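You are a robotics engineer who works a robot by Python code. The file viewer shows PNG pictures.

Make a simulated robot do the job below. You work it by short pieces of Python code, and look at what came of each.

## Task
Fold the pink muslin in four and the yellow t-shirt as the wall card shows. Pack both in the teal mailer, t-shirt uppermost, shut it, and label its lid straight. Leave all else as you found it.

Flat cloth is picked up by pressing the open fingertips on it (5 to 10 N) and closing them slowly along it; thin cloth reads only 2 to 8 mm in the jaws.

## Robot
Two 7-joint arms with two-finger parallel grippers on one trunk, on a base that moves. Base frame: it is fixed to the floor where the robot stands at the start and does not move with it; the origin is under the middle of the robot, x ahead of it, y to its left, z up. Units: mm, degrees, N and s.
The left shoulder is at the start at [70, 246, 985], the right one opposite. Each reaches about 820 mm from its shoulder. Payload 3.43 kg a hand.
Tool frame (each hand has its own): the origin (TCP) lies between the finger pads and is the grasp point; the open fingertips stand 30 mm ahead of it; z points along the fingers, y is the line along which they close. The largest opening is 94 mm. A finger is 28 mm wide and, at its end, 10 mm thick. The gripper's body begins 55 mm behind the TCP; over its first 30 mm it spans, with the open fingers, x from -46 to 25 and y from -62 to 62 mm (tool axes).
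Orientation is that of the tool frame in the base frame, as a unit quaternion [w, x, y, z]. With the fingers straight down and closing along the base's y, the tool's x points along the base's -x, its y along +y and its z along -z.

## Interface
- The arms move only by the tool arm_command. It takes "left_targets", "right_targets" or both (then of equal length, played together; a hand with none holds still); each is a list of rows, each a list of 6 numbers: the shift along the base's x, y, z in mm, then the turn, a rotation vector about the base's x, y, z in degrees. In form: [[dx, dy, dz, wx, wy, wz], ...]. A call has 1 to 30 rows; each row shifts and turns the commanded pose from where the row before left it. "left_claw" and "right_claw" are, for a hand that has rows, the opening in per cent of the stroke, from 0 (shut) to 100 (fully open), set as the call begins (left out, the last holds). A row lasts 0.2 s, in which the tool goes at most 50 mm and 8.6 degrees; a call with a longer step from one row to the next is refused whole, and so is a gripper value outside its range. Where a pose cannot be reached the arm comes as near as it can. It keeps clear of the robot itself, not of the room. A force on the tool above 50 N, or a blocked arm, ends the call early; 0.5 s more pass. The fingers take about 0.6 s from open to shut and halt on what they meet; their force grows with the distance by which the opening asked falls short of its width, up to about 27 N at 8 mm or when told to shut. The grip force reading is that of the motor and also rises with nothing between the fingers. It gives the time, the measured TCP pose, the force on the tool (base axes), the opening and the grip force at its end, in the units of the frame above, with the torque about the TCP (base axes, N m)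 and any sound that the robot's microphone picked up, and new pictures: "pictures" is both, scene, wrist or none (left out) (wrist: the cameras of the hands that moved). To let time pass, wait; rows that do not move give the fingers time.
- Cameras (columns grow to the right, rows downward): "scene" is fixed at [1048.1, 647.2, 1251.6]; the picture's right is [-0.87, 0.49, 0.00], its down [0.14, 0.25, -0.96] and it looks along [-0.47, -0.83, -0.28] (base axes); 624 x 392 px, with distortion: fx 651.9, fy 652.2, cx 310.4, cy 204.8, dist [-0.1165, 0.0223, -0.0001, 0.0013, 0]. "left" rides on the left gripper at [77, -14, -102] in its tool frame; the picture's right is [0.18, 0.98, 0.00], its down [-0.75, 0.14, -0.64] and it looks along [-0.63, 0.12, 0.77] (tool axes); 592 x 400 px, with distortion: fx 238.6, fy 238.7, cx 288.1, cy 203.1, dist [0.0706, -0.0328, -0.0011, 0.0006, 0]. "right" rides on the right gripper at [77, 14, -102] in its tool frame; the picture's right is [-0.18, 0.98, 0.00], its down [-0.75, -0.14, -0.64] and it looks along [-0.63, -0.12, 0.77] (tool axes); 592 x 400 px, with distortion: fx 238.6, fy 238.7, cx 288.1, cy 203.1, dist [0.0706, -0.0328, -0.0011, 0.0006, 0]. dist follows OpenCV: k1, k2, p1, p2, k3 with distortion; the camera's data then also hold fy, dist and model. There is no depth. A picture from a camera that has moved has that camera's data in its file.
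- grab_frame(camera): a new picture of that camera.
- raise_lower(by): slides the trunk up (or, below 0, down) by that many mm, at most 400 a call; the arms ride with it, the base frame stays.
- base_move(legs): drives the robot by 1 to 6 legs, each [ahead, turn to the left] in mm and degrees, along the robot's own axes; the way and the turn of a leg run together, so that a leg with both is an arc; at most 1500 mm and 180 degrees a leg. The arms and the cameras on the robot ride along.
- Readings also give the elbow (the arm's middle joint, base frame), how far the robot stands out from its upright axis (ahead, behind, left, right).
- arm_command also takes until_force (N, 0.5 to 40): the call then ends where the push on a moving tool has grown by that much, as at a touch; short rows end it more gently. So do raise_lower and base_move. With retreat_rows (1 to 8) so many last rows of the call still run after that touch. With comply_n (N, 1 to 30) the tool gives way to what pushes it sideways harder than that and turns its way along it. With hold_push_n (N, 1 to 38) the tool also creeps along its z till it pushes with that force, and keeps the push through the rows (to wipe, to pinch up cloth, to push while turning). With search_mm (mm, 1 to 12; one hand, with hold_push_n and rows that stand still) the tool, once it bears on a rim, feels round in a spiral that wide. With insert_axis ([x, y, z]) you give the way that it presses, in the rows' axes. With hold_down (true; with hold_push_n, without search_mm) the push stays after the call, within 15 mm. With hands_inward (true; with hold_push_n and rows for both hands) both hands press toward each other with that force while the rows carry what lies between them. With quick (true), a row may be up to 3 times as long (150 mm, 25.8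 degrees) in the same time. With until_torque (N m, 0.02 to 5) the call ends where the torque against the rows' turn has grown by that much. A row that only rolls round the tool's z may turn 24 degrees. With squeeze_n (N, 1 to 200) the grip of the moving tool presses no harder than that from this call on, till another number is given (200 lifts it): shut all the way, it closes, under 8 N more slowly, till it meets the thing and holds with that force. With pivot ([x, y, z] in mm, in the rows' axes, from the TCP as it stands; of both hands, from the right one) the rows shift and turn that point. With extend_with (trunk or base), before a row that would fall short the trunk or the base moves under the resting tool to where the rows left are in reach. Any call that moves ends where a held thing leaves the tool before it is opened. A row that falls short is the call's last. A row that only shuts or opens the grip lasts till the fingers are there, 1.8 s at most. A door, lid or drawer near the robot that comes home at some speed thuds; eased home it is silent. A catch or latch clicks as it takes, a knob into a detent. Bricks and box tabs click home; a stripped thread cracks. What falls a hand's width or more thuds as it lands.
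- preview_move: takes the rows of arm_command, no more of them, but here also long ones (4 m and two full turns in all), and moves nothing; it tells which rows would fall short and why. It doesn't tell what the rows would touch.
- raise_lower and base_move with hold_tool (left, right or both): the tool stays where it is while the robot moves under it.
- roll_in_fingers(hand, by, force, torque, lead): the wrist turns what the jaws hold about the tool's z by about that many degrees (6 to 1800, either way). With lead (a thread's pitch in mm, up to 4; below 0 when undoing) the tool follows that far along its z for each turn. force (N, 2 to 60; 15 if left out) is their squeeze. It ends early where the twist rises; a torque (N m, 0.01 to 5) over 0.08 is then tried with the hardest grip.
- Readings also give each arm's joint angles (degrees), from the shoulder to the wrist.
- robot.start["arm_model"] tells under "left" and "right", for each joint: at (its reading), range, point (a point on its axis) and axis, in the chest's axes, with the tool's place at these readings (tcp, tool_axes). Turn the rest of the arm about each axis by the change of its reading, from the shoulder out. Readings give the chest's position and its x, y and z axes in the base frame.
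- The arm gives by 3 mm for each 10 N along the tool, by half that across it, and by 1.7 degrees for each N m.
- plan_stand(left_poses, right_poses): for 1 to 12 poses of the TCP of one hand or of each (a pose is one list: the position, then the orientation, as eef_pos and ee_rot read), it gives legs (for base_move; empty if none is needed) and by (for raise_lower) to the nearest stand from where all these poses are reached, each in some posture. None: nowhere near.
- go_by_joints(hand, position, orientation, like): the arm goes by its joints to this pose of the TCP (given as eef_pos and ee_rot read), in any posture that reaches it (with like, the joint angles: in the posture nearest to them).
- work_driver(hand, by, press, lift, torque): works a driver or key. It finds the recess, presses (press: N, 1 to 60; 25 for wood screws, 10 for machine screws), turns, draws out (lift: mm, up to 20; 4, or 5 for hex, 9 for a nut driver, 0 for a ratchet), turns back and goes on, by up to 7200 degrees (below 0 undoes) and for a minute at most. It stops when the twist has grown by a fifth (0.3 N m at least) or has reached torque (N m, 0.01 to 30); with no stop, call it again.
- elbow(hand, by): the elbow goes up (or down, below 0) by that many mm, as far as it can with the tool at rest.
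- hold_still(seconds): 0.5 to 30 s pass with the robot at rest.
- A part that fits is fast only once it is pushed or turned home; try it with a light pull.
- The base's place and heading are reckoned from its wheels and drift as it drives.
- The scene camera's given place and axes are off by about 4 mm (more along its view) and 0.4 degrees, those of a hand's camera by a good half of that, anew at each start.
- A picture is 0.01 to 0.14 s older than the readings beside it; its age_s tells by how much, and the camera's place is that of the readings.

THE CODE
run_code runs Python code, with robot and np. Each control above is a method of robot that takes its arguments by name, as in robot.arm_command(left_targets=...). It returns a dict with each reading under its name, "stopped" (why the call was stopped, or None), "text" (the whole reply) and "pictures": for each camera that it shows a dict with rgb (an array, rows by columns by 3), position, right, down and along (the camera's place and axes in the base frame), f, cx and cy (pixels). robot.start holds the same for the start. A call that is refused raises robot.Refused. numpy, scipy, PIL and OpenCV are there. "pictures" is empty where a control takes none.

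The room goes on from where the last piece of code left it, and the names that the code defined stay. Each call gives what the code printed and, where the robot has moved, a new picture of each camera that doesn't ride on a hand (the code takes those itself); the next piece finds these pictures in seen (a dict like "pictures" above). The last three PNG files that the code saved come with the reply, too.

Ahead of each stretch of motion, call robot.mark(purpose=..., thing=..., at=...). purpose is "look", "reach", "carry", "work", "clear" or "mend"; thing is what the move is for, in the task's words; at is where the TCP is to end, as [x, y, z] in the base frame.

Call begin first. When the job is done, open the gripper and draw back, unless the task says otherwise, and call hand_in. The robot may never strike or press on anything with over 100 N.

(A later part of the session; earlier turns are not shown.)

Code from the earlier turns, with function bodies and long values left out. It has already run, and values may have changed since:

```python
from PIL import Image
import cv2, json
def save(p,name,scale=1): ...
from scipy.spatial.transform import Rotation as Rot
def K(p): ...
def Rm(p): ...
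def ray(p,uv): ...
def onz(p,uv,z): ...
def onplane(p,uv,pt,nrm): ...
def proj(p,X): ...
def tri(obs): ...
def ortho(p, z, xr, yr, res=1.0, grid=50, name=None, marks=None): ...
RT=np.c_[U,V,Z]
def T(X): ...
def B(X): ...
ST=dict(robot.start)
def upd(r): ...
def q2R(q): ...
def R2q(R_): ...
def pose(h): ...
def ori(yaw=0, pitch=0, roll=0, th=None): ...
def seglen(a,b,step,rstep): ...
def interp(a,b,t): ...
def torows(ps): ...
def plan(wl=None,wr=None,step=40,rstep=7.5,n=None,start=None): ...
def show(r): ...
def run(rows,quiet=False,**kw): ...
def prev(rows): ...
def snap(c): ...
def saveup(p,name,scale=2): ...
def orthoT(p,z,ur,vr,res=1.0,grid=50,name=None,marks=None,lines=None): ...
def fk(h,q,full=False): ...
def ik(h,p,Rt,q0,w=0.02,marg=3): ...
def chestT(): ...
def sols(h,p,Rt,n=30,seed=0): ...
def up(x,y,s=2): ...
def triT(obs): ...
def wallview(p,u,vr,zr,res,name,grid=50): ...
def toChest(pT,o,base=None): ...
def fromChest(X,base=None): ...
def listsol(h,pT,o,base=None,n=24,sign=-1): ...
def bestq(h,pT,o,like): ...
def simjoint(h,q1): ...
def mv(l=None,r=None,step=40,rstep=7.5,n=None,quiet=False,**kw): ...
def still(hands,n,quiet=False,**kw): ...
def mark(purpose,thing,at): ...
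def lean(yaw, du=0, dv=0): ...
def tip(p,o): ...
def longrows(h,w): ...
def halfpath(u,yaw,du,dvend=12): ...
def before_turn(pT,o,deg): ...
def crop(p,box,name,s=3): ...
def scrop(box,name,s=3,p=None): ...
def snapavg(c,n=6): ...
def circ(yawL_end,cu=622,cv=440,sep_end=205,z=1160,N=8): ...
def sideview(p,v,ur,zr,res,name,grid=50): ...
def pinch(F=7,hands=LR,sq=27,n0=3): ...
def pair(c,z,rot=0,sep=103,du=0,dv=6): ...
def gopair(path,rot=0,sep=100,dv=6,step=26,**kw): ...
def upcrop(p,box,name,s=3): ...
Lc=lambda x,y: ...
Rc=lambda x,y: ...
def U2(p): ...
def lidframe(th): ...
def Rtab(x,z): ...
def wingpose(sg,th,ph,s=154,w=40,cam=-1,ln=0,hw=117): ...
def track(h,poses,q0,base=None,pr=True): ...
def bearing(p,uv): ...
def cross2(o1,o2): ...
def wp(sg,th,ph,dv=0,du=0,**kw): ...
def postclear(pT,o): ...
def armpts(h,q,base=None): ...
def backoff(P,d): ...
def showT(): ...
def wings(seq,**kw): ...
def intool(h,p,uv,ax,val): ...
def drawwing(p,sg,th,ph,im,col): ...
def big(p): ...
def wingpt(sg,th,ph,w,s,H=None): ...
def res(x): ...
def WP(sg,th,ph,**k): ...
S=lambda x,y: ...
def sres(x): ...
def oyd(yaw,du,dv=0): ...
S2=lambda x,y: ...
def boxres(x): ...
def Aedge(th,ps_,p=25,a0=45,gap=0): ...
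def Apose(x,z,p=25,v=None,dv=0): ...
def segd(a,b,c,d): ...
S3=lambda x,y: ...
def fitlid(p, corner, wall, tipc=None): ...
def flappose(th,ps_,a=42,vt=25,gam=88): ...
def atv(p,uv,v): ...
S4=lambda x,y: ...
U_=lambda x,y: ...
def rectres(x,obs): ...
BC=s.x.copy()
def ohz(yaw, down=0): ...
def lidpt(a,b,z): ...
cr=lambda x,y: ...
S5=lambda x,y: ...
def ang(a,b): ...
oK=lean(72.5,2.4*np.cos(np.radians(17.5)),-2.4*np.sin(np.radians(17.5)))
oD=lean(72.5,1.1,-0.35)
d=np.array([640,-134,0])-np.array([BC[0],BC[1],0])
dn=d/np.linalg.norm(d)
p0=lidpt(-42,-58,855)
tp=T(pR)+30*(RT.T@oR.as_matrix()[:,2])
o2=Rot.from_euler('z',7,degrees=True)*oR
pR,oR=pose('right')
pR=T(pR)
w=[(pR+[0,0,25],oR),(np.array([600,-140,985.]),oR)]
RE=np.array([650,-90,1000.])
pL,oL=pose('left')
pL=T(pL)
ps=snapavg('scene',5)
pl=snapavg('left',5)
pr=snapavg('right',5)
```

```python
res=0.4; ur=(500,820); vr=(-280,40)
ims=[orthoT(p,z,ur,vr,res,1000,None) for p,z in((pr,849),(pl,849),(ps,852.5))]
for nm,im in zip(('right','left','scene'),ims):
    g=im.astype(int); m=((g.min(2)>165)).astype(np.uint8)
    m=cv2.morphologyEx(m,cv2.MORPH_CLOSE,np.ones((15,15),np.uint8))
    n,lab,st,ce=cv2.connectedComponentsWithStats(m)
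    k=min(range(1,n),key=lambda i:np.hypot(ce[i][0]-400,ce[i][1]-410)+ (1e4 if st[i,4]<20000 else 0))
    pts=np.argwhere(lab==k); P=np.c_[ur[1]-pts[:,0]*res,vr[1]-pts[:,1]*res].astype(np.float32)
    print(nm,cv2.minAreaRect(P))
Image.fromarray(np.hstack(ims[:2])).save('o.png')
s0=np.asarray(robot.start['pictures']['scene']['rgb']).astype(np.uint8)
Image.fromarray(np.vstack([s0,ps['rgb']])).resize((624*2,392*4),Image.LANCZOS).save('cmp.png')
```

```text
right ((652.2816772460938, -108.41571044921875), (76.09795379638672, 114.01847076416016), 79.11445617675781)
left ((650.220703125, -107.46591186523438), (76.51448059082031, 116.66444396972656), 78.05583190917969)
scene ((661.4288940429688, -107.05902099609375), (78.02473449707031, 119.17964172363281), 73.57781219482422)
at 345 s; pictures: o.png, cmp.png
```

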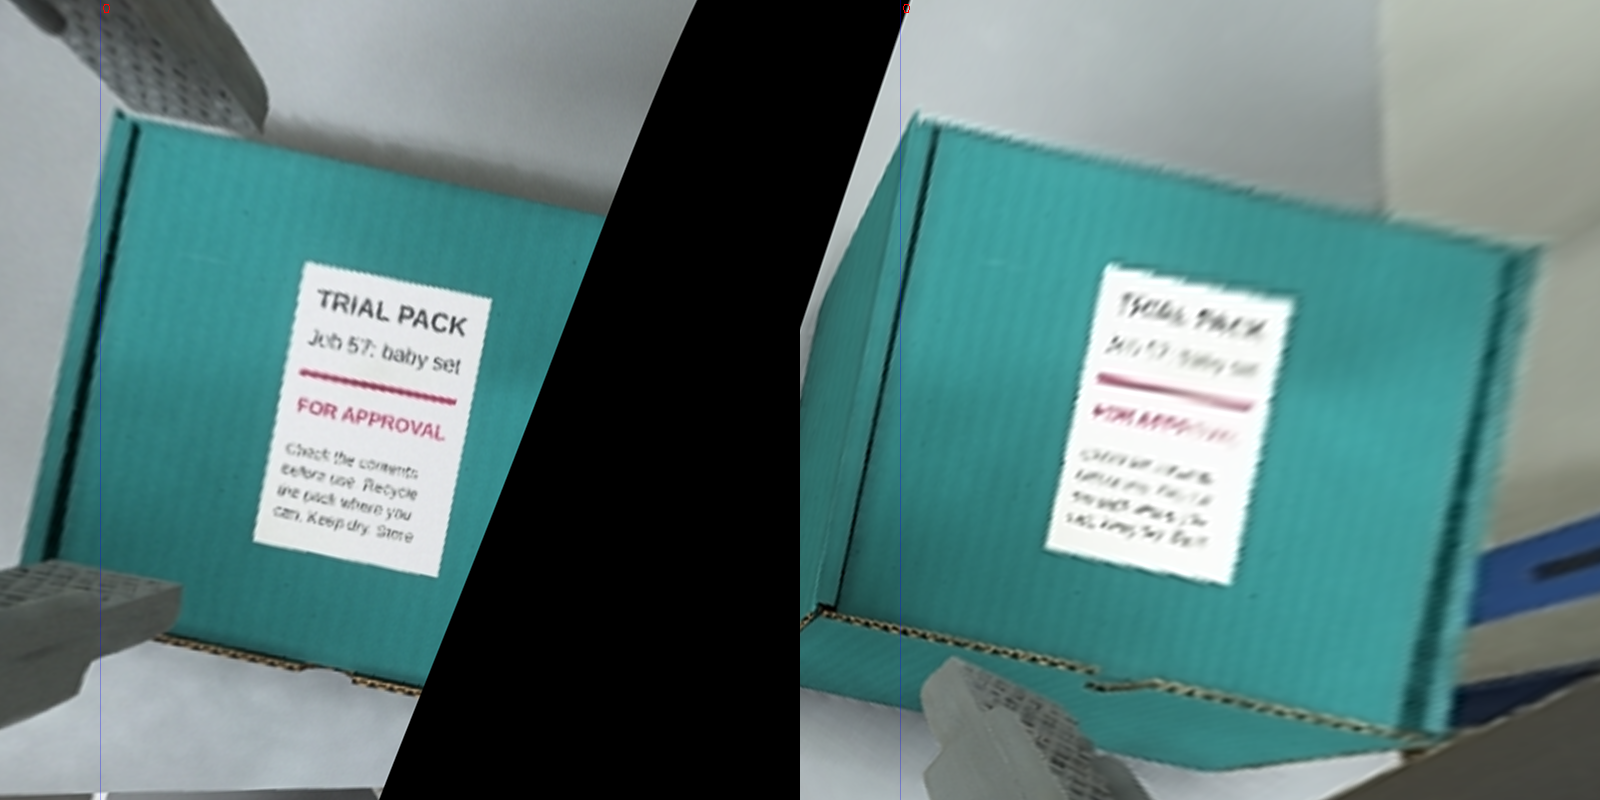

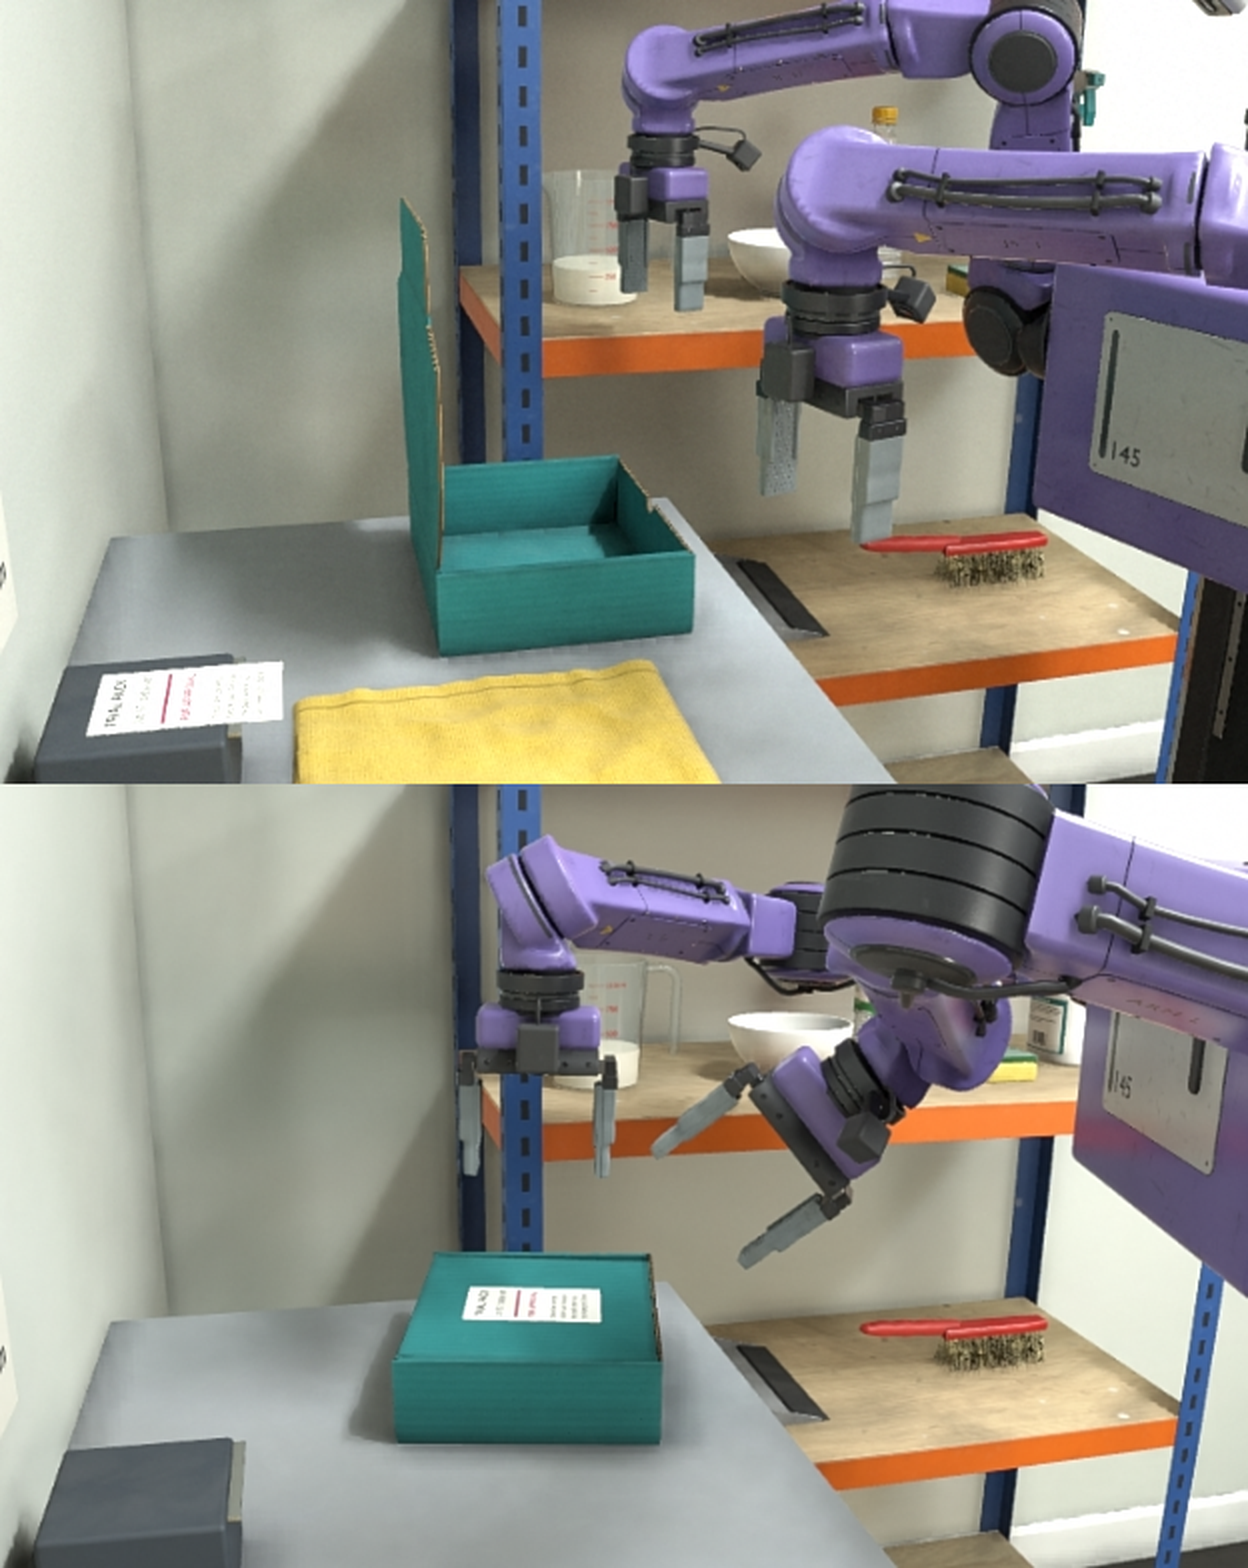

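Request:
hand_in()

```text
Handed in.
```

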